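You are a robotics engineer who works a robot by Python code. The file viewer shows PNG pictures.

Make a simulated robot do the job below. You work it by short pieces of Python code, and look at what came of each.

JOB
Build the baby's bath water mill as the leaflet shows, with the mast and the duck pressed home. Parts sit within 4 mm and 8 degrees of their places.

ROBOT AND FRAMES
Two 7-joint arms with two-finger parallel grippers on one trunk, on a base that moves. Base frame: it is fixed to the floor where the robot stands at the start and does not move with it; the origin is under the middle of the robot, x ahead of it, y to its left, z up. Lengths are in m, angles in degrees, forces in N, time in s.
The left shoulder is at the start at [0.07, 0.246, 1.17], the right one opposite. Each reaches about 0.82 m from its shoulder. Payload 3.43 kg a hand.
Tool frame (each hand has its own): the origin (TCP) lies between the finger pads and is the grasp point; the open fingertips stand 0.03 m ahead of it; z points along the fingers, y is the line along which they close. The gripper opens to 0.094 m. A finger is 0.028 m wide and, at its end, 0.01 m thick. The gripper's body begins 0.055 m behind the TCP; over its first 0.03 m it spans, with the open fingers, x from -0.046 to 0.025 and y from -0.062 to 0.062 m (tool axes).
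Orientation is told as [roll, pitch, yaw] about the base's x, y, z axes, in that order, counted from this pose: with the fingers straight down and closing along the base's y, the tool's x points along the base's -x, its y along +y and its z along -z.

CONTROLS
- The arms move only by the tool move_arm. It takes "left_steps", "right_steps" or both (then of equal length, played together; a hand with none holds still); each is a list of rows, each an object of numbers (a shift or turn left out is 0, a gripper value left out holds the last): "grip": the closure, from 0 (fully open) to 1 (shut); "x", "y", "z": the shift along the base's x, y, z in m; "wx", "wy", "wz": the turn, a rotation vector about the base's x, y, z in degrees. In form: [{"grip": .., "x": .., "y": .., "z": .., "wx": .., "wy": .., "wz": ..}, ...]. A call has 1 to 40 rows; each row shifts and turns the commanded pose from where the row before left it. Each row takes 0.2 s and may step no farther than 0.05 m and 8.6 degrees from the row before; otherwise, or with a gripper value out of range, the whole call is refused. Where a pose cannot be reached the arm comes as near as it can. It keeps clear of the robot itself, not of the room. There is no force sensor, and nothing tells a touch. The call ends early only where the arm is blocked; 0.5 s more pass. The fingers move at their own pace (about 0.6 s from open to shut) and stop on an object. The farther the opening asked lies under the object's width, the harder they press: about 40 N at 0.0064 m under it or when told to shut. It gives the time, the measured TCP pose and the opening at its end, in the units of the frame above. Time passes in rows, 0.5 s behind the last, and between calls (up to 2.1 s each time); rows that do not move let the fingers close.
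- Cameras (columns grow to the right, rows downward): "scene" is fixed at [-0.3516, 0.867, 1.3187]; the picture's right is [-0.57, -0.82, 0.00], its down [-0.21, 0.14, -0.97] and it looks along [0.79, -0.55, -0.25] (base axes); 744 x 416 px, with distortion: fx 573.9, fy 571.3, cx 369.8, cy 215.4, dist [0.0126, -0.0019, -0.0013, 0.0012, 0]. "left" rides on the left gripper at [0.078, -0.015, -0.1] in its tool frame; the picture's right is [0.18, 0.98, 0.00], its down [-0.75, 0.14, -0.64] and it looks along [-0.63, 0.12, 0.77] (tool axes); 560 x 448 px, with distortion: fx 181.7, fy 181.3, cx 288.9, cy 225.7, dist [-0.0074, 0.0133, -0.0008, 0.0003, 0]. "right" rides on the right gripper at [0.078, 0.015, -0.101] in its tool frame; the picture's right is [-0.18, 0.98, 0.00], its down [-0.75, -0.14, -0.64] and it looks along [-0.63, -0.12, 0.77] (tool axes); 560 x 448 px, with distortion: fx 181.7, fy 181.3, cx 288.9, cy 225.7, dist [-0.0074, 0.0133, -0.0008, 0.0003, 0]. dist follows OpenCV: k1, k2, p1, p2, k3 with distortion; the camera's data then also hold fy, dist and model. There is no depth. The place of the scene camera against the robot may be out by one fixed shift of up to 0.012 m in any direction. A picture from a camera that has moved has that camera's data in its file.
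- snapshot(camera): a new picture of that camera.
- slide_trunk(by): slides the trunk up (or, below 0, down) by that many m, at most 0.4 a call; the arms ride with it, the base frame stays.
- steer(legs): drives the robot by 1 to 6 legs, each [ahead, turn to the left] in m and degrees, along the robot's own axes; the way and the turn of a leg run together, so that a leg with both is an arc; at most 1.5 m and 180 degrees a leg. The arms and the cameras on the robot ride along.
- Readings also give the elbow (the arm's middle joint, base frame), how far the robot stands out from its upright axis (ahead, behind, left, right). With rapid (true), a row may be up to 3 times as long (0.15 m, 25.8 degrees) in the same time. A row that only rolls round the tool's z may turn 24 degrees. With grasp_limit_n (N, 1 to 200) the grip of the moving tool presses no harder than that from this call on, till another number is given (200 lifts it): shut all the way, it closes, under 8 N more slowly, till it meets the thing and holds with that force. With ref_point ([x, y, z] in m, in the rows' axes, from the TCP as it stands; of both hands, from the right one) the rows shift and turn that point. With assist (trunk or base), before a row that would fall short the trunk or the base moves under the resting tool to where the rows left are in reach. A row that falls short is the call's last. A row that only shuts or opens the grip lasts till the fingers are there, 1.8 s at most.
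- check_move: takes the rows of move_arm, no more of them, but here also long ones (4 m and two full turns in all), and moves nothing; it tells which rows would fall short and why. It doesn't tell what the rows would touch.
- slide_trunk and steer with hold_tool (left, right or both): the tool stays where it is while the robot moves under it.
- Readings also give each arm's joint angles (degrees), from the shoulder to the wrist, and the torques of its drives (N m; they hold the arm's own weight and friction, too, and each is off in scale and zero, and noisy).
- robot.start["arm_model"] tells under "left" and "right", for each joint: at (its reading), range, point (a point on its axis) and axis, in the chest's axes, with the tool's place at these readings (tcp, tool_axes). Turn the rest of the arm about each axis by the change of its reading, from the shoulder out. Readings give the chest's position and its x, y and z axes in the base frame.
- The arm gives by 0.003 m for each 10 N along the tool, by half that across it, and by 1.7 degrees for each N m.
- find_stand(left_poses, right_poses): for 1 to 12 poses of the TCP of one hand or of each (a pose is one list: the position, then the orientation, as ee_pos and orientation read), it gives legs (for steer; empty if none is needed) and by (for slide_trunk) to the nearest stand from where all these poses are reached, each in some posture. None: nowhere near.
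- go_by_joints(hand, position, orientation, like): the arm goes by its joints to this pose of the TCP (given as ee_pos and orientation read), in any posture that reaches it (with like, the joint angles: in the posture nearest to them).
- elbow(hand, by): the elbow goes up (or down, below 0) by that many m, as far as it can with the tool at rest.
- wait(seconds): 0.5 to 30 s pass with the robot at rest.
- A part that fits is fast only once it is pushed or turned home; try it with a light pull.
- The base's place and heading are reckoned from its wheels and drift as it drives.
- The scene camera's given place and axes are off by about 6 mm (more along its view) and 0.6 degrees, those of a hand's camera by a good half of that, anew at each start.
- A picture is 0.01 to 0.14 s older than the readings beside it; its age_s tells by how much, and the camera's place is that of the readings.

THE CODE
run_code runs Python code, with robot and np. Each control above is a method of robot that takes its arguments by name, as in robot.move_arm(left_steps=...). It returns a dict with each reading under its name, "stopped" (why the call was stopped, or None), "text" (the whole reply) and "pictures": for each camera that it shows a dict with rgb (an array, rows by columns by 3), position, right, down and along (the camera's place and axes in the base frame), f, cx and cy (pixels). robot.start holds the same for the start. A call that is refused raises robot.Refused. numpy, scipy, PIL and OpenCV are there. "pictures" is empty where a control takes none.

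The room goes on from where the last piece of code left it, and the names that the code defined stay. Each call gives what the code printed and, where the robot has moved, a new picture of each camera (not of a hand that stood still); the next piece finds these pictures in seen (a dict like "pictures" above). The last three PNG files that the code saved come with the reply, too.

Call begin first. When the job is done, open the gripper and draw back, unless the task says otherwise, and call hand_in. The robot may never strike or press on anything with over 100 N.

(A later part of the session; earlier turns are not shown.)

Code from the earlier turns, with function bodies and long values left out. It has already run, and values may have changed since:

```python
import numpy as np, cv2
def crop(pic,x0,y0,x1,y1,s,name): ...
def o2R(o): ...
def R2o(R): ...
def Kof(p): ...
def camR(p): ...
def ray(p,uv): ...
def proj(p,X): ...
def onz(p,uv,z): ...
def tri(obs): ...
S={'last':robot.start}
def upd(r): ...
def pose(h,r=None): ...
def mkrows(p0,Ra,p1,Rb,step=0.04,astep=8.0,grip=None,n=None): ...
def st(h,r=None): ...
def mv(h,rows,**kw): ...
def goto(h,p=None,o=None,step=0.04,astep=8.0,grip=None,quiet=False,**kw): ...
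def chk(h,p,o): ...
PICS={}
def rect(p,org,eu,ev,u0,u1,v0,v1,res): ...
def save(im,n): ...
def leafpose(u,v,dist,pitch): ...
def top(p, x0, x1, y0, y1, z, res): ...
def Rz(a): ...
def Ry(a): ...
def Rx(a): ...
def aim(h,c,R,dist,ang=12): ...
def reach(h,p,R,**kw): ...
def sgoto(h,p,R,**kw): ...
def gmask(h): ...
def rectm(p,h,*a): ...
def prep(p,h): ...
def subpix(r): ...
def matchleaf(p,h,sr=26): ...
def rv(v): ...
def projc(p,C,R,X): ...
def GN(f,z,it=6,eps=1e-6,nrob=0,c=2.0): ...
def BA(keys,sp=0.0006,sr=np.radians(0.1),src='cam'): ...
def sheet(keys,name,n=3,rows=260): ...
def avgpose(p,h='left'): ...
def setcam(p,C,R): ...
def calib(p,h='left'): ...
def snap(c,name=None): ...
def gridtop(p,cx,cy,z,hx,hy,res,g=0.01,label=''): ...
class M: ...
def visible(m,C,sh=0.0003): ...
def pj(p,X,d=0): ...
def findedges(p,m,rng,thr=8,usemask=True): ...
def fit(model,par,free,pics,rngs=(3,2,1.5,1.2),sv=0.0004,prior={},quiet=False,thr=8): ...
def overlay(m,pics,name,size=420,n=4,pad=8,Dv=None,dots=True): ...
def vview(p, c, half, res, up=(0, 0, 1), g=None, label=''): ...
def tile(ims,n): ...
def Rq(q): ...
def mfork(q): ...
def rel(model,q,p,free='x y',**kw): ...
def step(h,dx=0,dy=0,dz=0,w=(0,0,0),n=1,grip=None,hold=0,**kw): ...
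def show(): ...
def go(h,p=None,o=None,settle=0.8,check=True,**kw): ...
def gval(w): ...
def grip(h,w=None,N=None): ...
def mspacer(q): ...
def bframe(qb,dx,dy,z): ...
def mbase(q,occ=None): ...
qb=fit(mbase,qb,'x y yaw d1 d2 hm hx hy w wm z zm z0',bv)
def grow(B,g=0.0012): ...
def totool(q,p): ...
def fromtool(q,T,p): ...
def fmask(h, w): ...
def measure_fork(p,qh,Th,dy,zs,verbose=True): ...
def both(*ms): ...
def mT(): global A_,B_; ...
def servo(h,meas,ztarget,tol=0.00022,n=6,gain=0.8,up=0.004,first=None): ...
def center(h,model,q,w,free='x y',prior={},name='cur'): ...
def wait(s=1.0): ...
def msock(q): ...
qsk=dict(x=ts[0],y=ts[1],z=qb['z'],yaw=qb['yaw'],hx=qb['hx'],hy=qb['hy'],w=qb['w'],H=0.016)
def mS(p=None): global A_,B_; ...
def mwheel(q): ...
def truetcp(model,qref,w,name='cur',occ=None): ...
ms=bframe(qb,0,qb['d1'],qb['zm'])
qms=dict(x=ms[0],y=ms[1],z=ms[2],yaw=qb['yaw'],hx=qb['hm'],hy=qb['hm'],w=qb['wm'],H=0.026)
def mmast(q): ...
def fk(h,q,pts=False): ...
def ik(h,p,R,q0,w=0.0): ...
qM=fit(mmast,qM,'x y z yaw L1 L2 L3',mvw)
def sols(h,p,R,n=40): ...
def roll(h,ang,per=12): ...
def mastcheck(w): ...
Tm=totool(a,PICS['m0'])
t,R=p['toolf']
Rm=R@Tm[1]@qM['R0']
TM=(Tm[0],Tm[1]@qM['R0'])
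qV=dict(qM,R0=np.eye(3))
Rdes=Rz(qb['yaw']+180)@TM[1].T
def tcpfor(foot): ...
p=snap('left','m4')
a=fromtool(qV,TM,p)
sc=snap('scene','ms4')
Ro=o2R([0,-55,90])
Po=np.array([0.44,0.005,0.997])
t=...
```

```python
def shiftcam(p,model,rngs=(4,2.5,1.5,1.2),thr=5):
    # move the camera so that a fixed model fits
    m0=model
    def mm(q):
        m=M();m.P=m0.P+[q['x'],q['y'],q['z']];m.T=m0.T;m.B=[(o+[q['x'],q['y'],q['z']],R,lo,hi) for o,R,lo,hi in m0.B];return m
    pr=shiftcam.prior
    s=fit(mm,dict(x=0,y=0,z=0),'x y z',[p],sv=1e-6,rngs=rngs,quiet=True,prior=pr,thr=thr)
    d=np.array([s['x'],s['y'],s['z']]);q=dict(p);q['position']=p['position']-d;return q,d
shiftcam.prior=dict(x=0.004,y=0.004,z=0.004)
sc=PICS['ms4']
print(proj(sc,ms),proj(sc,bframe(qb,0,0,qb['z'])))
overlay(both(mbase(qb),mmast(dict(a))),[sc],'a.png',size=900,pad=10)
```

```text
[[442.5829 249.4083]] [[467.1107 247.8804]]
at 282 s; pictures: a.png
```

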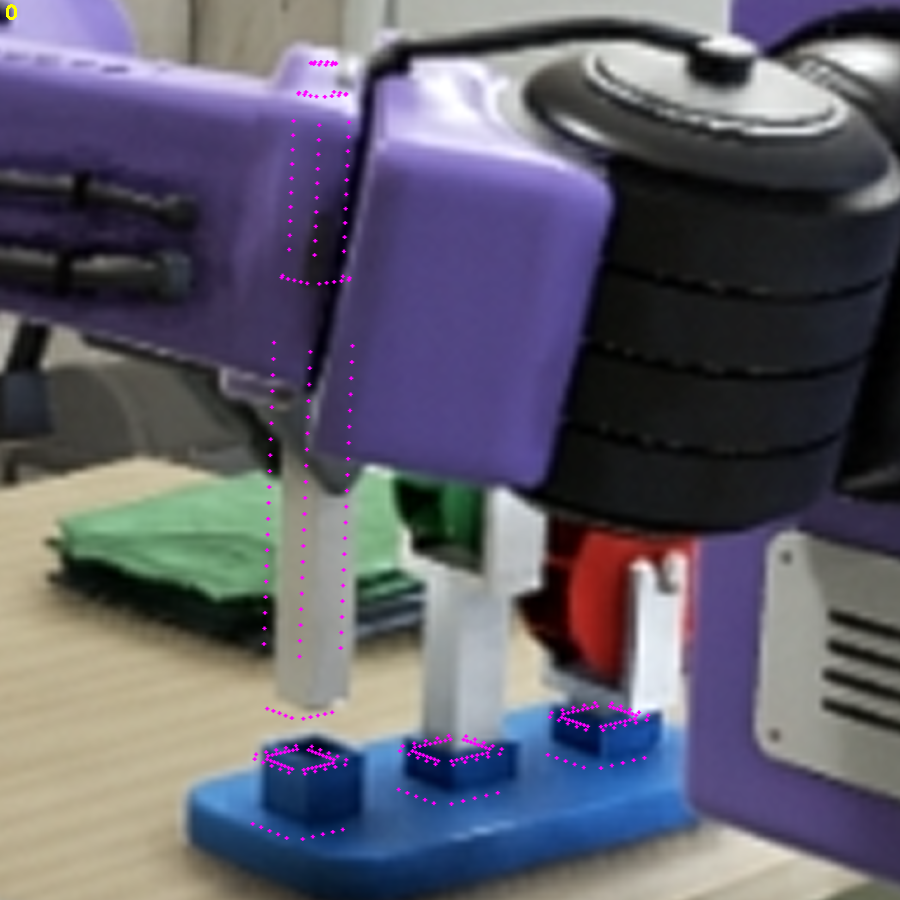

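```python
def post(c,hx,hy,z0,z1,yaw,n=14):
    m=M((c[0],c[1],0),Rz(yaw))
    for sx in(-1,1):
        for sy in(-1,1): m.seg((sx*hx,sy*hy,z0),(sx*hx,sy*hy,z1),n,0.05)
    m.occ((-hx,-hy,z0-0.01),(hx,hy,z1+0.01));return m.done()
c1=bframe(qb,0,0,qb['z'])
qs1=dict(qsk,x=c1[0],y=c1[1])
refm=both(msock(qms),msock(qs1),post([0.5888,-0.0752],0.01,0.013,0.899,0.955,qb['yaw']))
sc0=dict(sc);sc0['position']=sc['position']-0.005*sc['right']+0.005*sc['down']
sc1,d=shiftcam(sc0,refm,rngs=(2,1.5,1.2,1.2));SCPOS=sc1['position'];print(SCPOS-sc['position'])
def scene(name=None):
    p=snap('scene');p['position']=SCPOS
    if name: PICS[name]=p
    return p
def mlow(q):
    m=M((q['x'],q['y'],q['z']),Rq(q));a=q['a']
    for sx in(-1,1):
        for sy in(-1,1): m.seg((sx*a,sy*a,q.get('z0',0.003)),(sx*a,sy*a,q.get('z1',0.075)),20,0.02)
    if q.get('foot',1): m.rect(0,0,0,a,a,8)
    m.occ((-a,-a,0),(a,a,0.16));m.B+=q.get('occ',[]);return m.done()
a=fromtool(dict(qV,a=0.01),TM,PICS['m4'])
pl=PICS['m4'];b=fit(msock,dict(qms,occ=grow(mlow(a).B)),'x y z',[pl],sv=1e-6,prior=dict(y=0.0004,z=0.0004))
pl2=dict(pl);pl2['position']=pl['position']-np.array([b[k]-qms[k] for k in 'xyz'])
a2=fit(mlow,a,'x y z rx ry',[pl2,sc1],sv=1e-6,rngs=(2,1.5,1.2),thr=5)
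print('by tool',(np.array([a['x']-b['x'],a['y']-b['y'],a['z']-b['z']])*1000).round(2),'two views',((np.array([a2['x'],a2['y'],a2['z']])-ms)*1000).round(2))
overlay(both(refm,mlow(a2)),[sc1],'a.png',size=900,pad=6)
overlay(both(msock(qms),mlow(dict(a2,z1=0.02))),[pl2],'b.png',size=900,pad=6)
```

```text
[-0.0031  0.0085 -0.0024]
n [70] med px 0.16 view shift max 0.00
  x 590.83±0.05, y 2.00±0.24, z 908.07±0.27
n [76, 63] med px 0.26 view shift max 0.00
  x 591.37±0.07, y 2.38±0.30, z 925.77±0.25, rx 0.64±0.41, ry 0.16±0.11
by tool [ 1.17  0.04 18.83] two views [ 0.89 -0.01 18.48]
at 282 s; pictures: a.png, b.png
```

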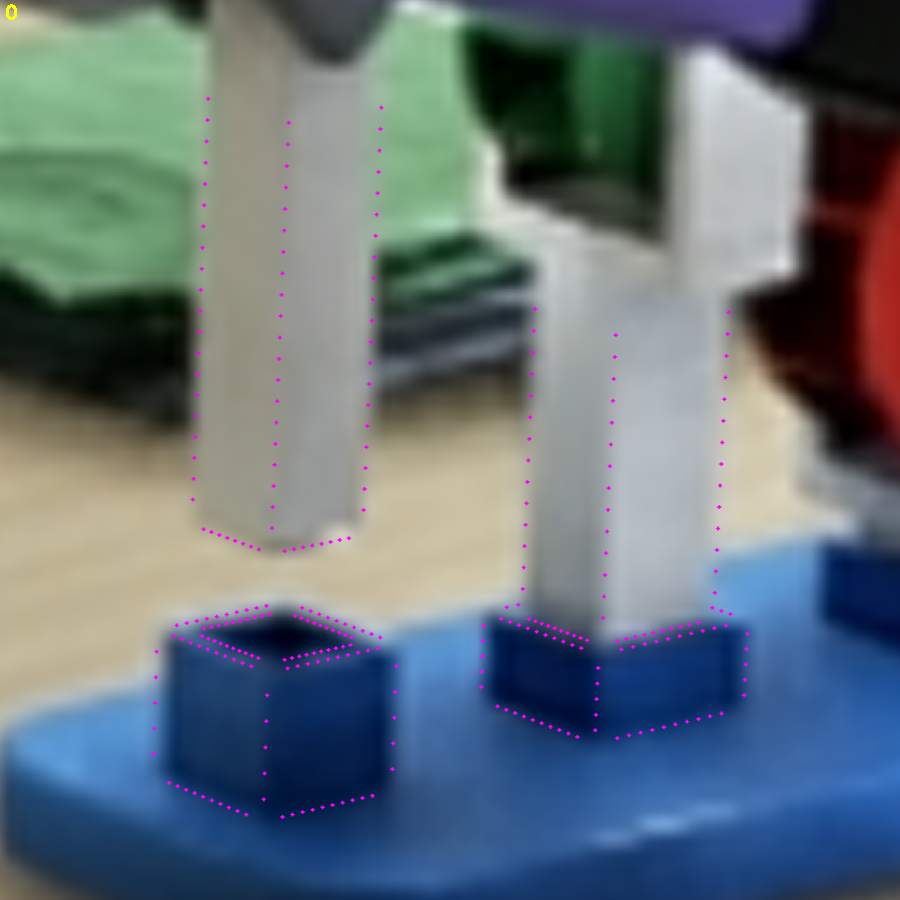

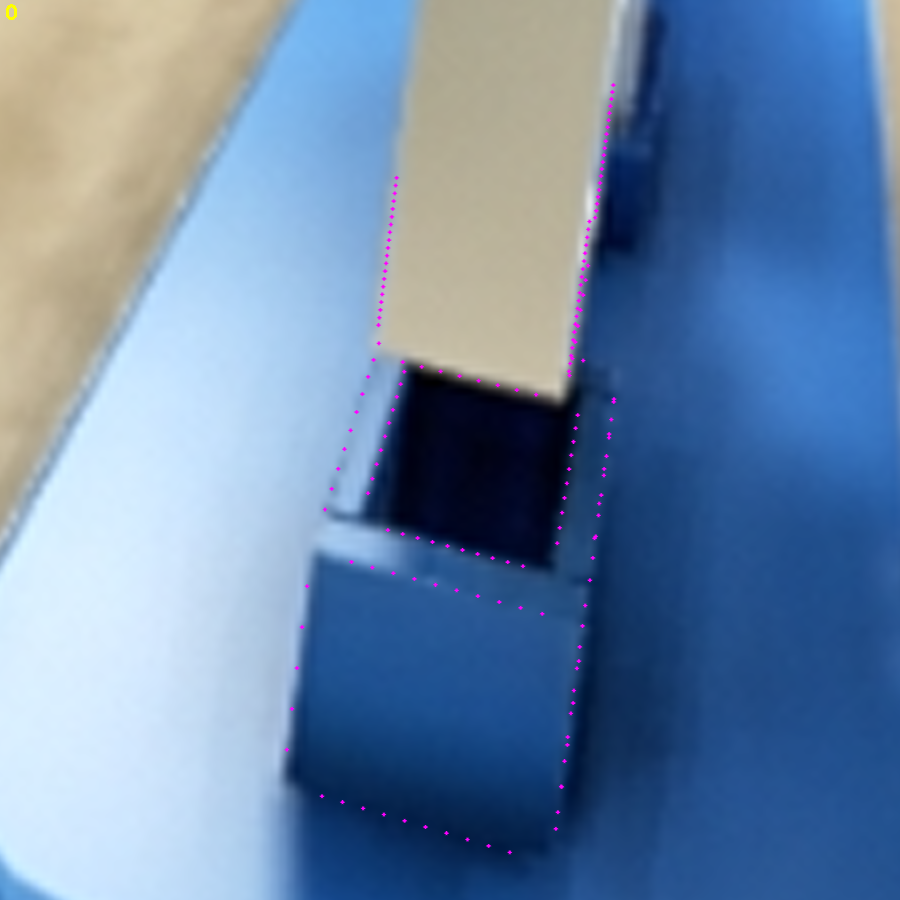

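```python
def jac(h):
    q=np.array(S['last'][h+'_joint angles']);t,R=fk(h,q);J=[]
    for i in range(7):
        qq=q.copy();qq[i]+=0.01;J.append((fk(h,qq)[0]-t)/np.radians(0.01))
    return np.array(J)
def tare(h='left'): S['tau0']=np.array(S['last'][h+'_joint torques'])
def force(h='left'):
    # force that the hand puts on the world, from the change of torques
    d=np.array(S['last'][h+'_joint torques'])-S['tau0'];w=np.array([1,1,1,1.3,3,3,3])
    return np.linalg.lstsq(jac(h)*w[:,None],d*w,rcond=None)[0]
TM2=totool(dict(a2,rx=a['rx']+0.15,ry=a['ry']+0.2),dict(toolf=(pl['toolf'][0]-np.array([b[k]-qms[k] for k in 'xyz']),pl['toolf'][1])))
TMa=((TM[0]+TM2[0])/2,TM[1])
def mM(foot=1):
    global A_
    p=snap('left','cur');p['mask']=fmask('left',0.024);s=scene('curs')
    a=fromtool(dict(qV,a=0.01,foot=foot),TMa,p)
    b=fit(msock,dict(qms,occ=grow(mlow(a).B)),'x y z',[p],sv=1e-6,prior=dict(y=0.0004,z=0.0004),quiet=True,rngs=(2.5,1.5,1.2),thr=5)
    sh=np.array([b[k]-qms[k] for k in 'xyz']);p2=dict(p);p2['position']=p['position']-sh
    a.update(x=a['x']-sh[0],y=a['y']-sh[1],z=a['z']-sh[2]);e1=np.array([a['x'],a['y'],a['z']])-ms
    if not foot: a['z0']=max(0.003,0.004-e1[2])
    a2=fit(mlow,a,'x y z rx ry' if foot else 'x y rx ry',[p2,s],sv=1e-6,rngs=(2,1.5,1.2),thr=5,quiet=True,prior=dict(rx=0.3,ry=0.3))
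    e2=np.array([a2['x'],a2['y'],a2['z']])-ms;A_=a2;PICS['cur2']=p2
    print('tool',(e1*1000).round(2),'views',(e2*1000).round(2),'tilt',round(a2['rx'],2),round(a2['ry'],2),'yaw',round(a['yaw'],2),'tcp',(p['toolf'][0]*1000).round(1),'F',force().round(1))
    return (e1+e2)/2
tare()
e=mM();step('left',-e[0],-e[1],0.007-e[2],n=4);wait(0.8);e=mM();tare()
e=servo('left',mM,0.002,first=e,gain=0.6,tol=0.00025,n=5)
```

```text
tool [ 1.02 -0.06 18.62] views [ 0.92 -0.06 18.61] tilt 0.04 -0.26 yaw 178.85 tcp [ 591.9   20.1 1041.5] F [0. 0. 0.]
tool [0.15 0.27 7.82] views [ 0.07 -0.14  7.34] tilt 0.09 -0.15 yaw 178.88 tcp [ 591.8   20.7 1030.4] F [ 0.7 -1.5 -0.7]
tool [-0.33  0.45  1.57] views [-0.47  0.44  1.69] tilt 0.2 0.18 yaw 178.82 tcp [ 591.1   20.7 1024.2] F [-1.2  0.7  0.6]
tool [0.19 0.27 1.9 ] views [0.11 0.1  1.82] tilt -0.05 -0.19 yaw 178.82 tcp [ 591.6   20.4 1024.3] F [-0.9  1.   1. ]
at 288 s; pictures: scene, left
```

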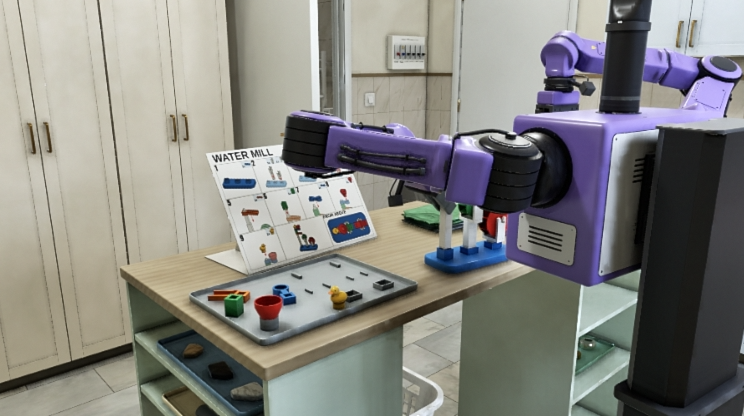

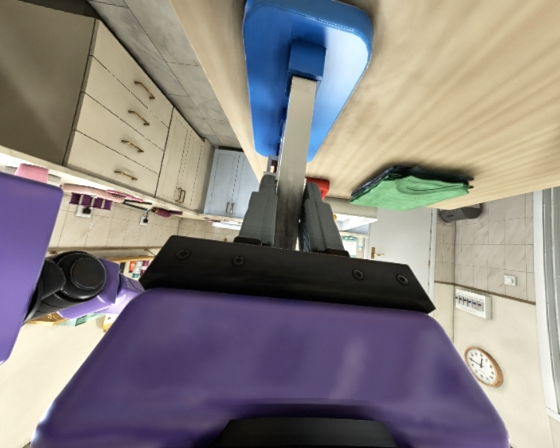

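```python
step('left',0,-0.0001,-0.005,n=5);wait(0.8);e=mM(0)
crop(PICS['cur']['rgb'][::-1,::-1],215,330,295,420,10,'a.png')
```

```text
tool [ 0.03  0.48 -2.79] views [-0.1   0.11 -2.79] tilt 0.23 0.15 yaw 178.85 tcp [ 591.4   20.9 1019.7] F [-0.2  0.9  1. ]
at 291 s; pictures: scene, left, a.png
```

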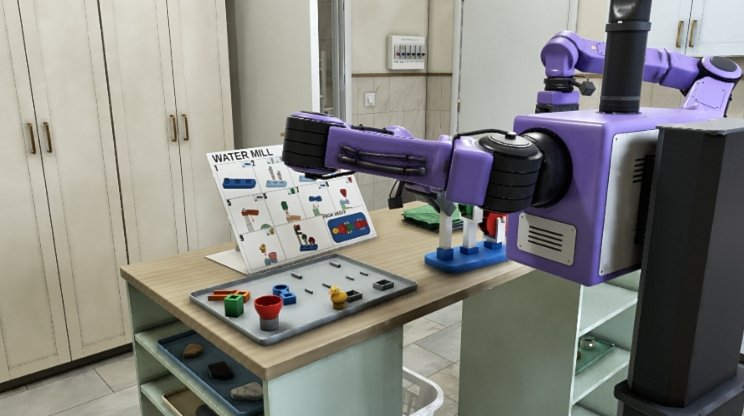

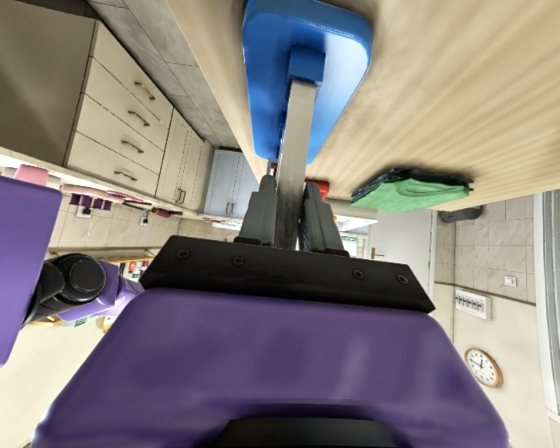

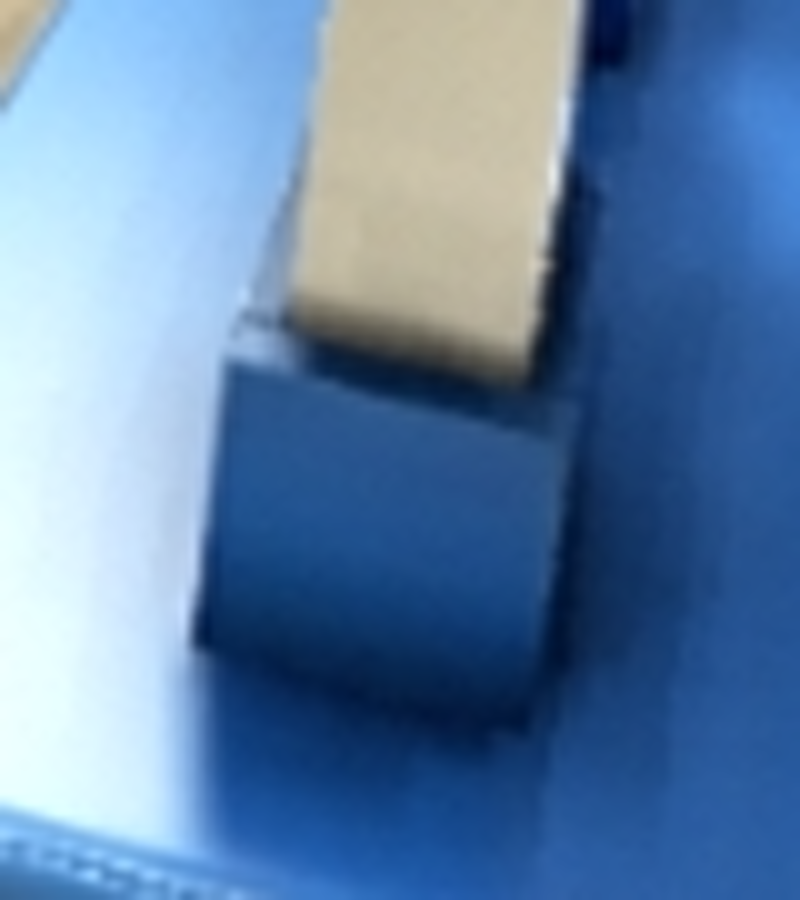

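```python
for i in range(9):
    step('left',0,0,-0.003,n=2);wait(0.7);e=mM(0)
    if np.linalg.norm(force())>9: break
```

```text
tool [-0.08 -1.45 -3.94] views [-0.27  0.21 -3.94] tilt 0.17 -0.06 yaw 178.84 tcp [ 591.2   19.4 1017.6] F [-0.3  1.1  1.3]
tool [ 0.1  -1.06 -8.65] views [-0.04  0.1  -8.65] tilt 0.09 -0.16 yaw 178.79 tcp [ 590.6   19.3 1013.8] F [-0.4  0.7  0.8]
tool [  0.03   0.01 -11.73] views [ -0.04   0.13 -11.73] tilt 0.11 -0.14 yaw 178.82 tcp [ 591.1   20.4 1010.5] F [-0.8  0.8  1.4]
tool [  0.08  -0.47 -15.48] views [ -0.01   0.05 -15.48] tilt 0.24 -0.1 yaw 178.78 tcp [ 591.7   19.5 1007.1] F [-0.7  1.2  0.9]
tool [  0.05  -0.44 -17.92] views [ -0.02   0.01 -17.92] tilt 0.15 -0.15 yaw 178.79 tcp [ 591.7   19.7 1004.9] F [-0.9  1.   1.6]
tool [  0.1    0.06 -21.06] views [ -0.06   0.38 -21.06] tilt -0.13 0.16 yaw 178.9 tcp [ 591.7   20.3 1001.5] F [-0.1  0.7  1.4]
tool [ -0.17   0.87 -23.78] views [ -0.44   0.73 -23.78] tilt -0.03 0.09 yaw 178.89 tcp [590.6  21.5 998.3] F [-1.3  1.7  1.4]
tool [ -0.13   0.27 -23.75] views [ -0.47   0.14 -23.75] tilt -0.22 0.12 yaw 178.99 tcp [591.   20.9 998.6] F [-0.8  0.6 -6.5]
tool [ -0.07  -0.37 -23.93] views [ -0.43  -0.04 -23.93] tilt -0.39 0.1 yaw 178.92 tcp [590.7  20.7 998.4] F [  0.1   0.2 -13.8]
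at 303 s; pictures: scene, left
```

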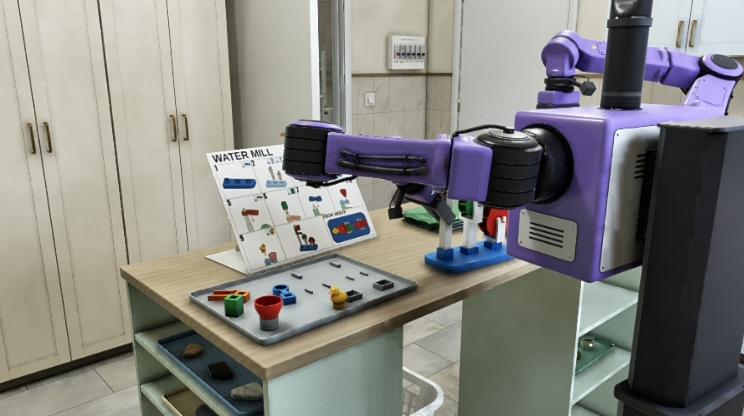

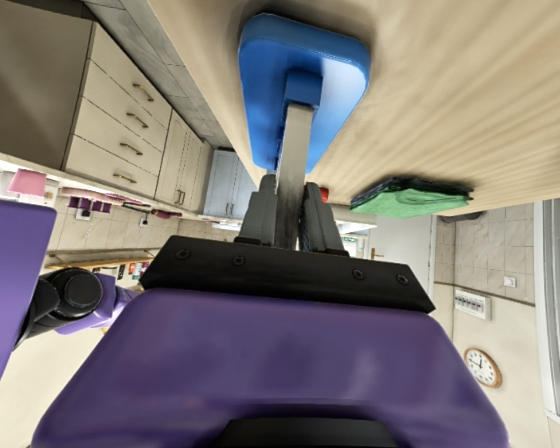

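```python
for i in range(5):
    step('left',0,0,-0.002,n=2);wait(0.7);e=mM(0)
    if np.linalg.norm(force())>32: break
```

```text
tool [  0.07  -0.77 -24.04] views [ -0.36  -0.3  -24.04] tilt -0.61 0.02 yaw 178.97 tcp [590.8  20.8 997.9] F [ -0.7   0.7 -17.1]
tool [  0.33  -1.35 -24.16] views [ -0.2   -0.32 -24.16] tilt -0.73 -0.16 yaw 179.03 tcp [590.3  20.3 998. ] F [  0.4   0.5 -21.5]
tool [  0.62  -1.49 -24.21] views [ -0.34  -0.26 -24.21] tilt -0.82 0.01 yaw 178.99 tcp [590.5  20.2 997.9] F [  0.4  -0.3 -25.5]
tool [  0.67  -1.14 -23.85] views [ -0.31  -0.05 -23.85] tilt -0.86 -0.03 yaw 178.82 tcp [590.7  20.7 998.4] F [  2.1  -0.7 -30.7]
tool [  0.94  -1.56 -24.11] views [ -0.29  -0.57 -24.11] tilt -0.87 0.07 yaw 178.81 tcp [590.8  20.2 998.2] F [ -0.1  -0.1 -35.2]
at 310 s; pictures: scene
```

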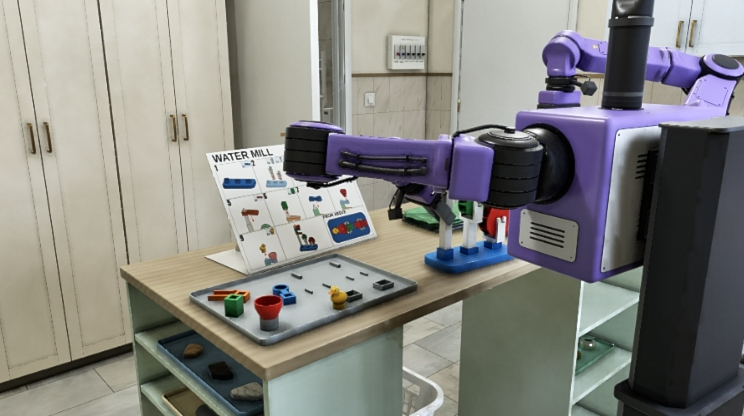

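```python
step('left',0,0,0.010,n=4);wait(0.7);e=mM(0)
step('left',0,0,0.005,n=3);wait(0.7);e=mM(0)
s0=scene('pull0');p0=PICS['cur']
for i in range(3):
    step('left',0,0,0.0015,n=2);wait(0.7);e=mM(0)
    if force()[2]>6: break
s1_=scene('pull1')
def flip2(a,b,box,s,name):
    x0,y0,x1,y1=box;save(np.hstack([cv2.resize(np.ascontiguousarray(i[y0:y1,x0:x1]),None,fx=s,fy=s,interpolation=cv2.INTER_CUBIC) for i in(a,b)]),name)
flip2(s0['rgb'],s1_['rgb'],(415,205,485,280),11,'a.png')
flip2(p0['rgb'][::-1,::-1],PICS['cur']['rgb'][::-1,::-1],(180,320,330,445),5,'b.png')
```

```text
tool [  0.79  -0.56 -24.42] views [ -0.26   0.05 -24.42] tilt -0.27 0.21 yaw 178.78 tcp [590.7  20.3 997.9] F [ 0.5 -0.3 -9.5]
tool [  0.48   0.14 -24.08] views [ -0.44   0.56 -24.08] tilt 0.01 0.22 yaw 178.68 tcp [590.9  20.7 998.2] F [-0.8 -0.   1. ]
tool [  0.37   0.5  -24.26] views [ -0.4    1.   -24.26] tilt 0.05 0.07 yaw 178.45 tcp [591.4  20.  998.5] F [-2.6  2.8  5.3]
tool [  0.22   0.4  -22.75] views [ -0.52   0.99 -22.75] tilt 0.24 0.17 yaw 178.48 tcp [592.5  19.9 999.9] F [-2.3  2.5  6.6]
at 316 s; pictures: scene, right, a.png, b.png
```

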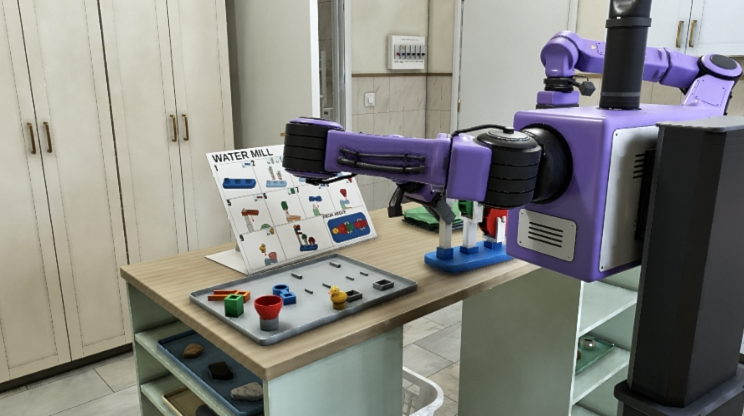

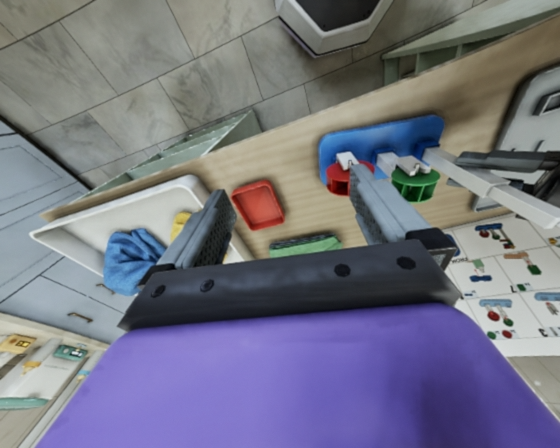

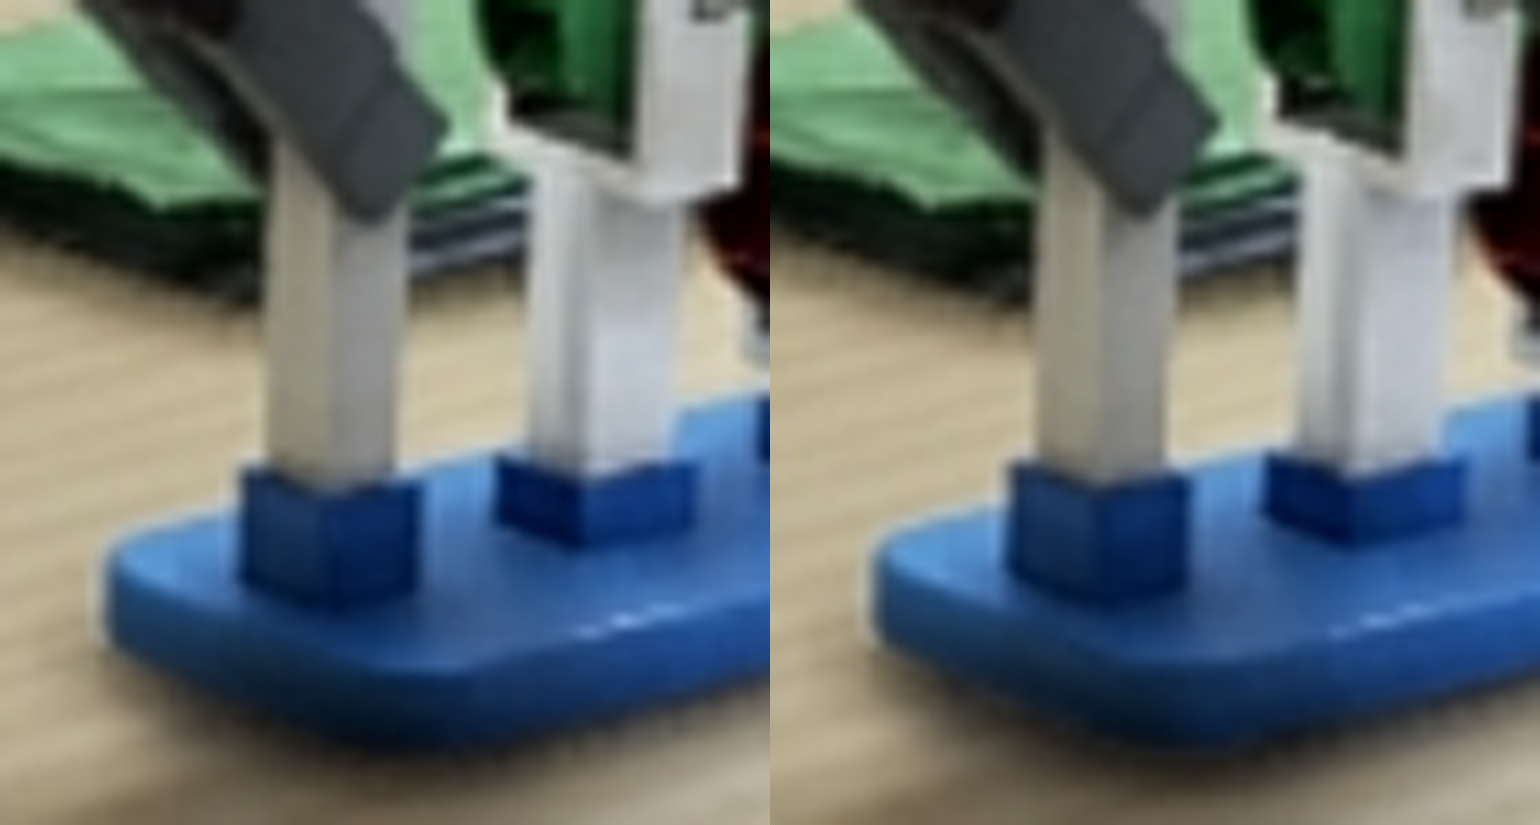

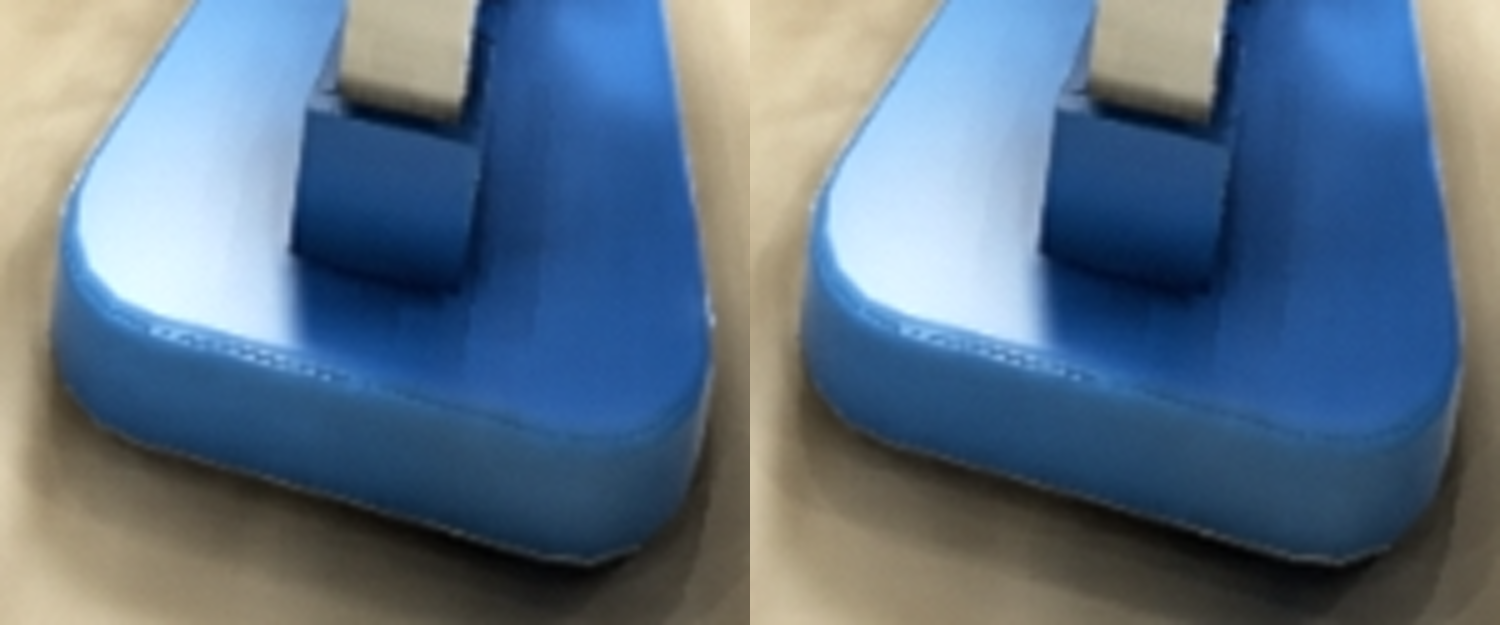

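```python
step('left',0,0,-0.0035,n=4);wait(0.7);e=mM(0)
grip('left',0.040)
_,R=pose('left');b_=-R[:,2]*0.03;step('left',0,0.05,0.02,n=5);wait(0.6);st('left')
snap('left','n0')
go('left',[0.59,0.12,1.12],[0,-45,-91.3]);snap('left','n1')
go('left',[0.59,0.11,1.2],[0,-25,-91.3]);snap('left','n2')
sheet(['n0','n1','n2'],'a.png')
```

```text
tool [  0.37  -0.13 -24.1 ] views [ -0.35   0.93 -24.1 ] tilt -0.05 -0.01 yaw 178.53 tcp [591.1  20.7 998. ] F [-1.   1.1 -2. ]
left width 0.0403
left t 321.0 pos [0.5907, 0.0717, 1.0177] ori [0.2, -44.6, -91.5] w 0.0403 q [99.3, 56.1, 76.7, 115.2, -41.8, -55.5, -32.4] chest [0.1399, -0.0007, 1.1705]
left t 323.0 pos [0.5899, 0.1174, 1.1186] ori [-0.3, -45.0, -91.2] w 0.0403 q [110.8, 62.7, 80.1, 113.6, -25.8, -72.2, -28.1] chest [0.1399, -0.0006, 1.1705]
left t 325.0 pos [0.5892, 0.1119, 1.2018] ori [0.1, -25.1, -91.1] w 0.0403 q [125.3, 48.8, 80.6, 104.0, -19.7, -96.6, -5.7] chest [0.1397, 0.0, 1.1764]
at 325 s; pictures: scene, left, a.png
```

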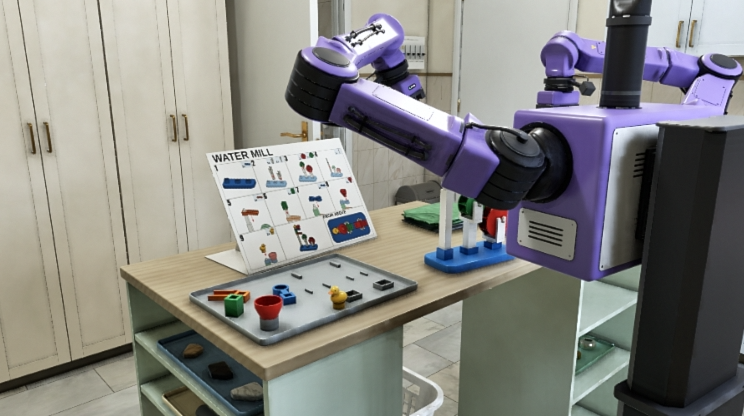

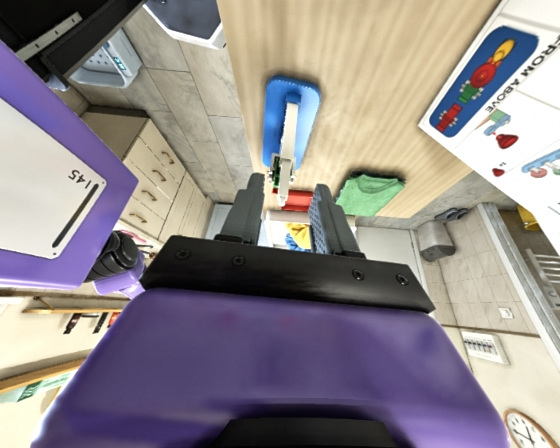

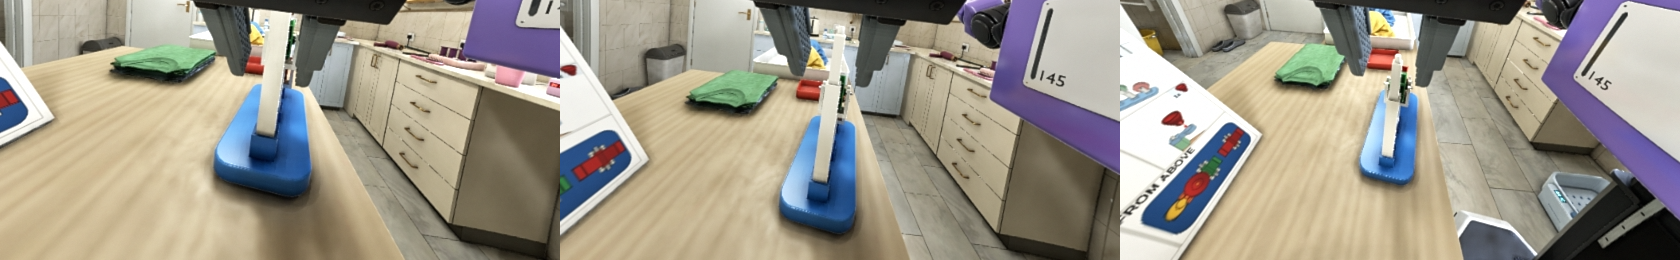

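```python
grip('left',0.08)
go('left',[0.59,0.06,1.17],[0,-55,-91.3]);snap('left','n3')
go('left',[0.59,0.03,1.19],[0,-20,-91.3]);
go('left',[0.59,-0.04,1.19],[0,0,-91.3]);snap('left','n4')
go('left',[0.59,0.0,1.18],[0,0,-91.3]);snap('left','n5')
go('left',[0.60,0.0,1.18],[0,-15,-45]);snap('left','n6')
go('left',[0.62,0.0,1.18],[0,-15,-5]);snap('left','n7')
for k in ['n0','n1','n2']: PICS[k]['mask']=fmask('left',0.04)
for k in ['n3','n4','n5','n6','n7']: PICS[k]['mask']=fmask('left',0.08)
nv=['n1','n2','n3','n4','n5','n6','n7']
qV1=dict(qV,x=ms[0],y=ms[1],z=0.883,yaw=qb['yaw'],rx=0,ry=0,zlo=0.026)
qV1=fit(mmast,qV1,'x y z yaw',nv,rngs=(3,2));qV1=fit(mmast,qV1,'x y z yaw rx ry a b L2 L3 rp',nv)
print('shoulder',qV1['z']+qV1['L1'],'top',qV1['z']+qV1['L1']+qV1['L2'],'peg',qV1['z']+qV1['L1']+qV1['L2']+qV1['L3'])
overlay(mmast(dict(qV1,zlo=0.15)),nv,'a.png',size=440,n=4,Dv=fit.D)
```

```text
left width 0.0802
left t 328.3 pos [0.59, 0.0593, 1.1683] ori [-0.2, -54.8, -91.3] w 0.0802 q [108.9, 56.5, 86.7, 111.8, -22.6, -63.7, -27.8] chest [0.1415, -0.0004, 1.1674]
left t 331.3 pos [0.5895, 0.0292, 1.1902] ori [0.1, -20.0, -91.4] w 0.0802 q [127.7, 33.0, 78.0, 98.2, -20.9, -92.1, -1.4] chest [0.1406, 0.0005, 1.1707]
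left t 333.3 pos [0.5898, -0.041, 1.1896] ori [0.0, 0.0, -91.4] w 0.0802 q [132.8, 7.0, 72.9, 78.9, -11.4, -109.2, 8.8] chest [0.139, 0.0002, 1.17]
left t 335.7 pos [0.5912, 0.0017, 1.1817] ori [0.0, -0.1, -91.4] w 0.0802 q [132.7, 15.1, 72.3, 86.8, -14.4, -108.1, 7.8] chest [0.139, 0.0005, 1.1698]
left t 338.5 pos [0.6005, 0.0004, 1.1788] ori [0.1, -14.8, -44.9] w 0.0802 q [141.8, 20.4, 64.1, 97.7, -24.5, -81.5, 42.3] chest [0.139, 0.0004, 1.17]
left t 340.9 pos [0.6196, 0.0005, 1.1796] ori [-0.1, -15.2, -5.0] w 0.0802 q [151.1, 8.6, 52.6, 92.6, -18.1, -79.4, 75.7] chest [0.139, 0.0004, 1.1698]
n [128, 130, 99, 122, 122, 107, 108] med px 0.23 view shift max 0.78
  x 590.33±0.16, y 3.17±0.19, z 883.87±0.22, yaw -0.62±0.15
n [127, 123, 97, 121, 121, 104, 101] med px 0.18 view shift max 1.32
  x 590.54±0.18, y 3.01±0.25, z 883.51±0.34, yaw -0.15±0.15, rx 0.06±0.03, ry 0.02±0.02, a 10.22±0.03, b 7.32±0.03, L2 66.14±0.20, L3 11.78±0.16, rp 4.39±0.07
shoulder 1.0486537013253892 top 1.1147915240530235 peg 1.126576011570885
at 341 s; pictures: scene, left, a.png
```

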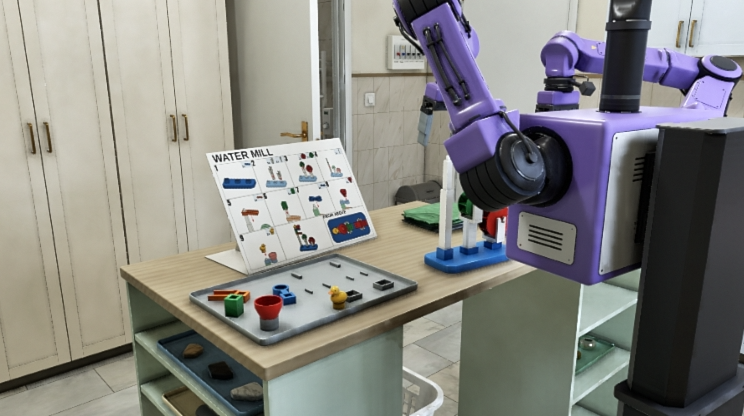

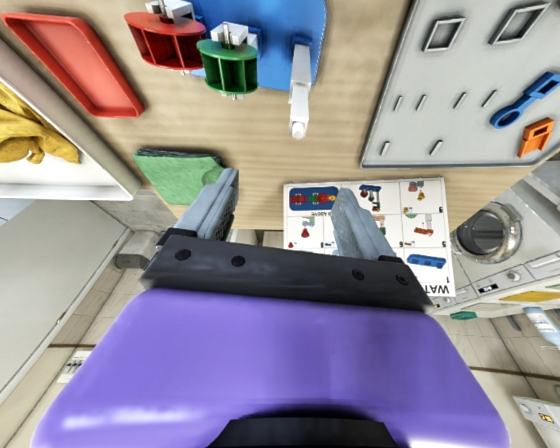

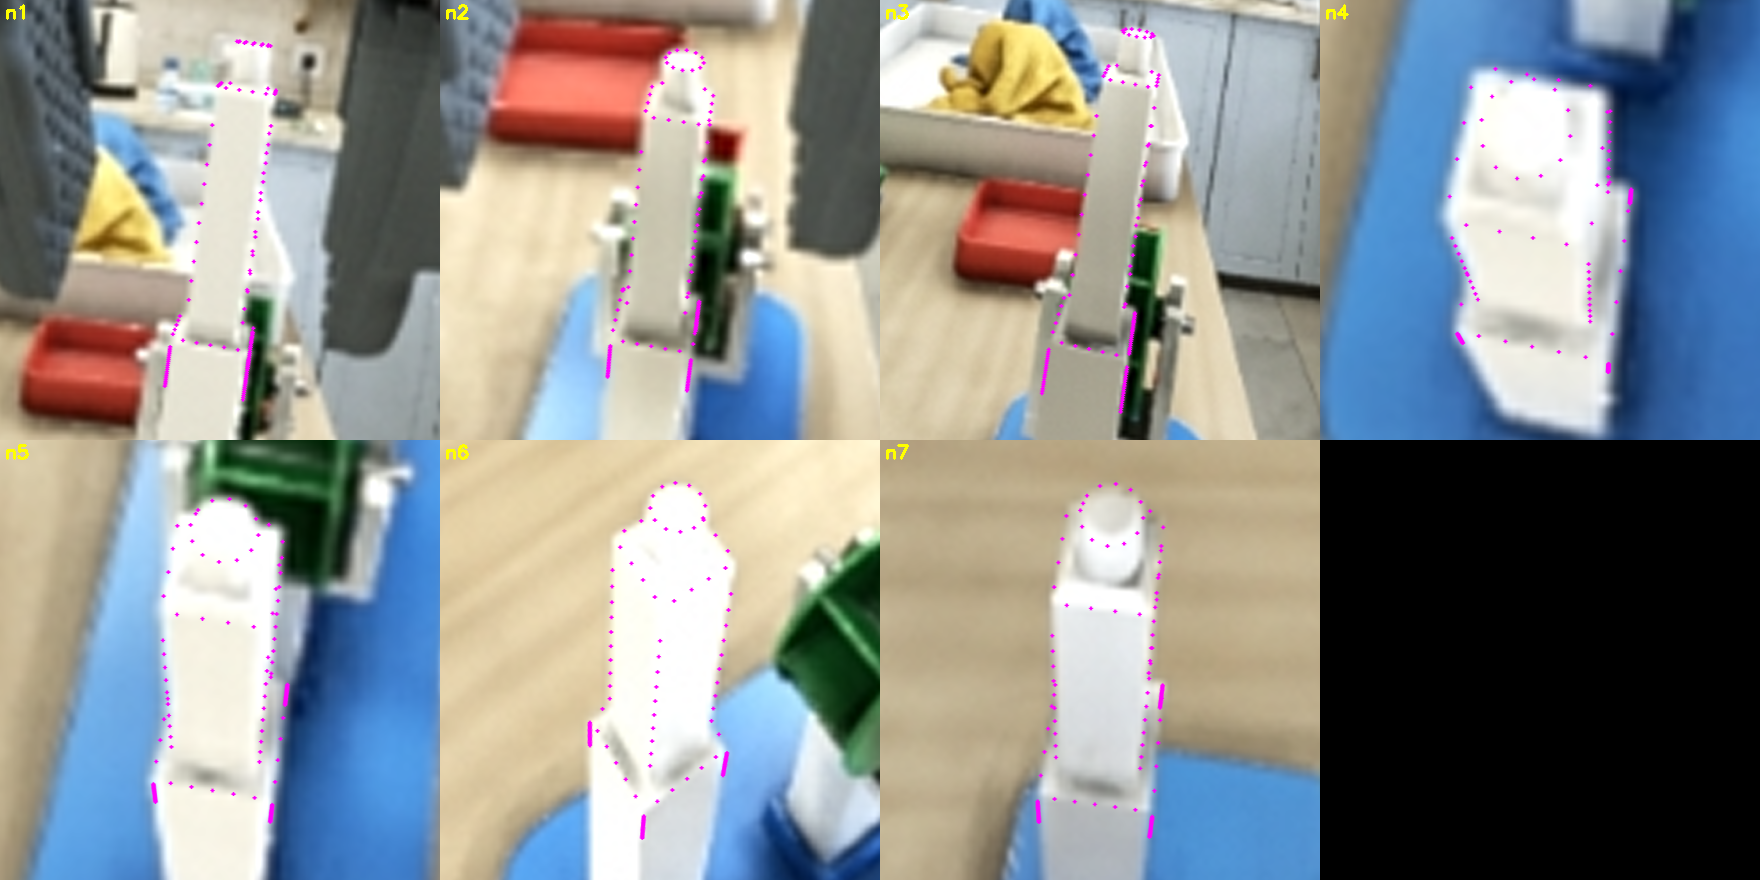

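```python
def mtop(q): return np.array([q['x'],q['y'],q['z']])+Rq(q)@[0,0,q['L1']+q['L2']+q['L3']]
pt=mtop(qV1);print(pt)
go('left',[pt[0],pt[1],1.185],[0,0,-91.3],grip=1.0,grasp_limit_n=60)
go('left',[pt[0],pt[1],1.162],[0,0,-91.3],step=0.008)
tare();p=snap('left','q0');print(p['toolf'][0])
crop(p['rgb'][::-1,::-1],220,210,320,320,8,'a.png')
```

```text
[0.5906 0.0027 1.1266]
left t 344.8 pos [0.5911, 0.0027, 1.1855] ori [0.0, 0.0, -91.1] w 0.0 q [132.6, 15.0, 72.9, 86.1, -13.9, -109.2, 8.7] chest [0.139, 0.0004, 1.1701]
left t 346.7 pos [0.5917, 0.0029, 1.1622] ori [0.0, 0.0, -91.1] w 0.0 q [130.2, 15.8, 73.0, 88.8, -17.9, -106.2, 8.8] chest [0.139, 0.0004, 1.1704]
[0.5916 0.0024 1.1624]
at 347 s; pictures: scene, left, a.png
```

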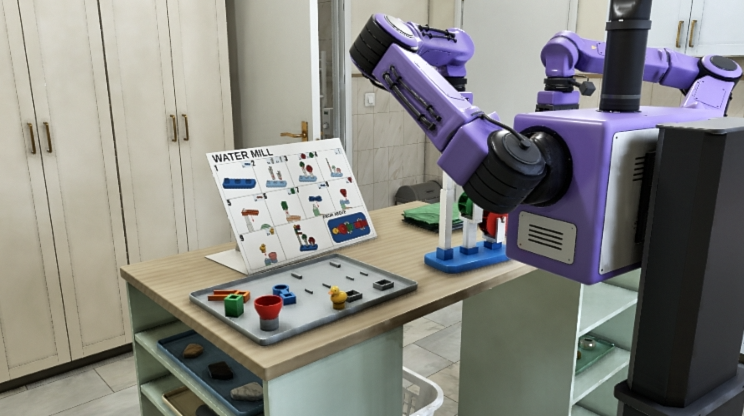

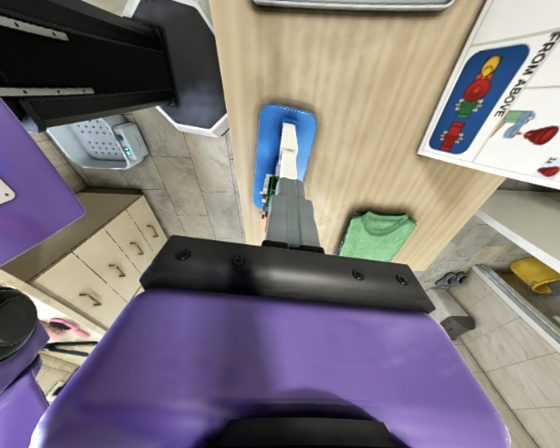

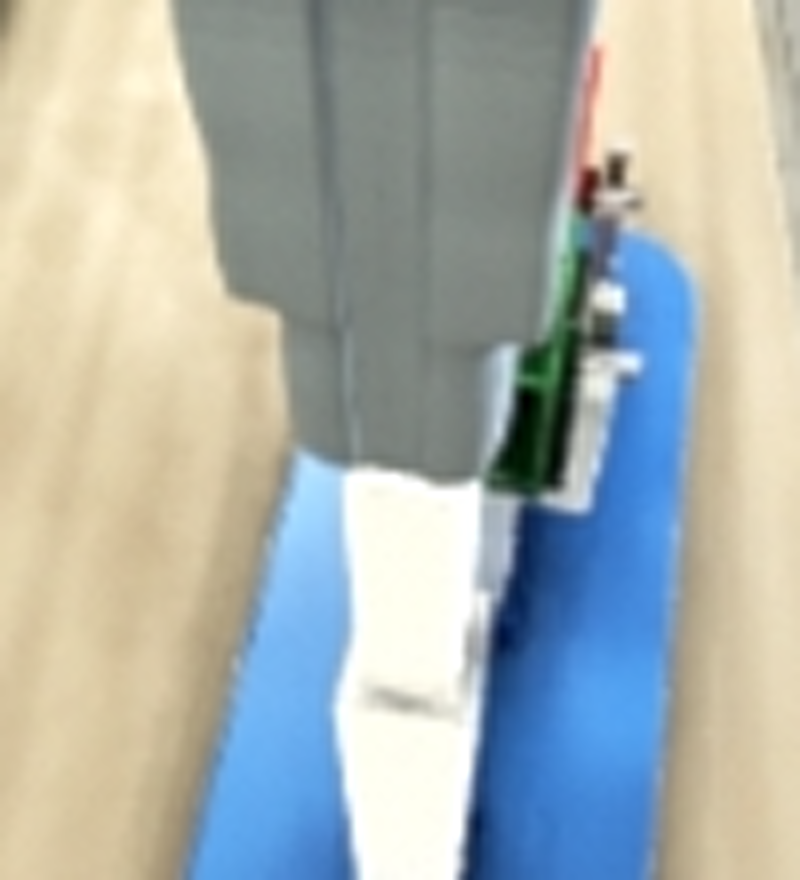

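```python
def rep():
    p=snap('left','cur');F=force();print('tcp',(p['toolf'][0]*1000).round(1),R2o(p['toolf'][1]).round(2),'w',S['last']['left_width'],'F',F.round(1));return p['toolf'][0],F
step('left',-0.0007,0,-0.004,n=2);wait(0.6);t,F=rep()
tot=0
for i in range(10):
    step('left',0,0,-0.0025,n=2);tot+=0.0025;wait(0.6);t,F=rep()
    if F[2]<-48 or np.hypot(F[0],F[1])>9: break
print(tot)
```

```text
tcp [ 590.6    1.9 1158.4] [ -0.03   0.08 -91.04] w 0.0 F [ 0.1 -0.2 -0.4]
tcp [ 589.8    2.5 1157. ] [ -0.09  -0.   -91.  ] w 0.0 F [ 0.2 -0.3 -0.5]
tcp [ 590.1    2.9 1156.5] [  0.14   0.08 -91.07] w 0.0 F [ 0.1 -0.2 -7.3]
tcp [ 589.5    2.4 1156.9] [  0.26  -0.   -91.  ] w 0.0 F [ -0.3  -0.5 -10.6]
tcp [ 589.3    2.3 1156.2] [  0.41  -0.05 -91.02] w 0.0 F [ -0.2  -0.6 -14.5]
tcp [ 589.4    3.3 1156.3] [  0.61  -0.16 -90.97] w 0.0 F [ -0.1   0.4 -19.9]
tcp [ 589.8    1.8 1156.2] [  0.74  -0.19 -90.96] w 0.0 F [ -1.3  -0.6 -24.2]
tcp [ 590.     2.  1156.5] [  0.82  -0.24 -90.91] w 0.0 F [ -2.6  -0.5 -27.2]
tcp [ 589.1    2.3 1156.8] [  1.07  -0.32 -90.88] w 0.0 F [ -1.3  -0.3 -33.7]
tcp [ 589.1    2.2 1156.7] [  1.11  -0.38 -90.87] w 0.0 F [ -0.7  -1.1 -37.3]
tcp [ 590.     1.7 1156.3] [  1.33  -0.4  -90.85] w 0.0 F [ -1.5  -1.1 -42.6]
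0.024999999999999998
at 360 s; pictures: scene, right, left
```

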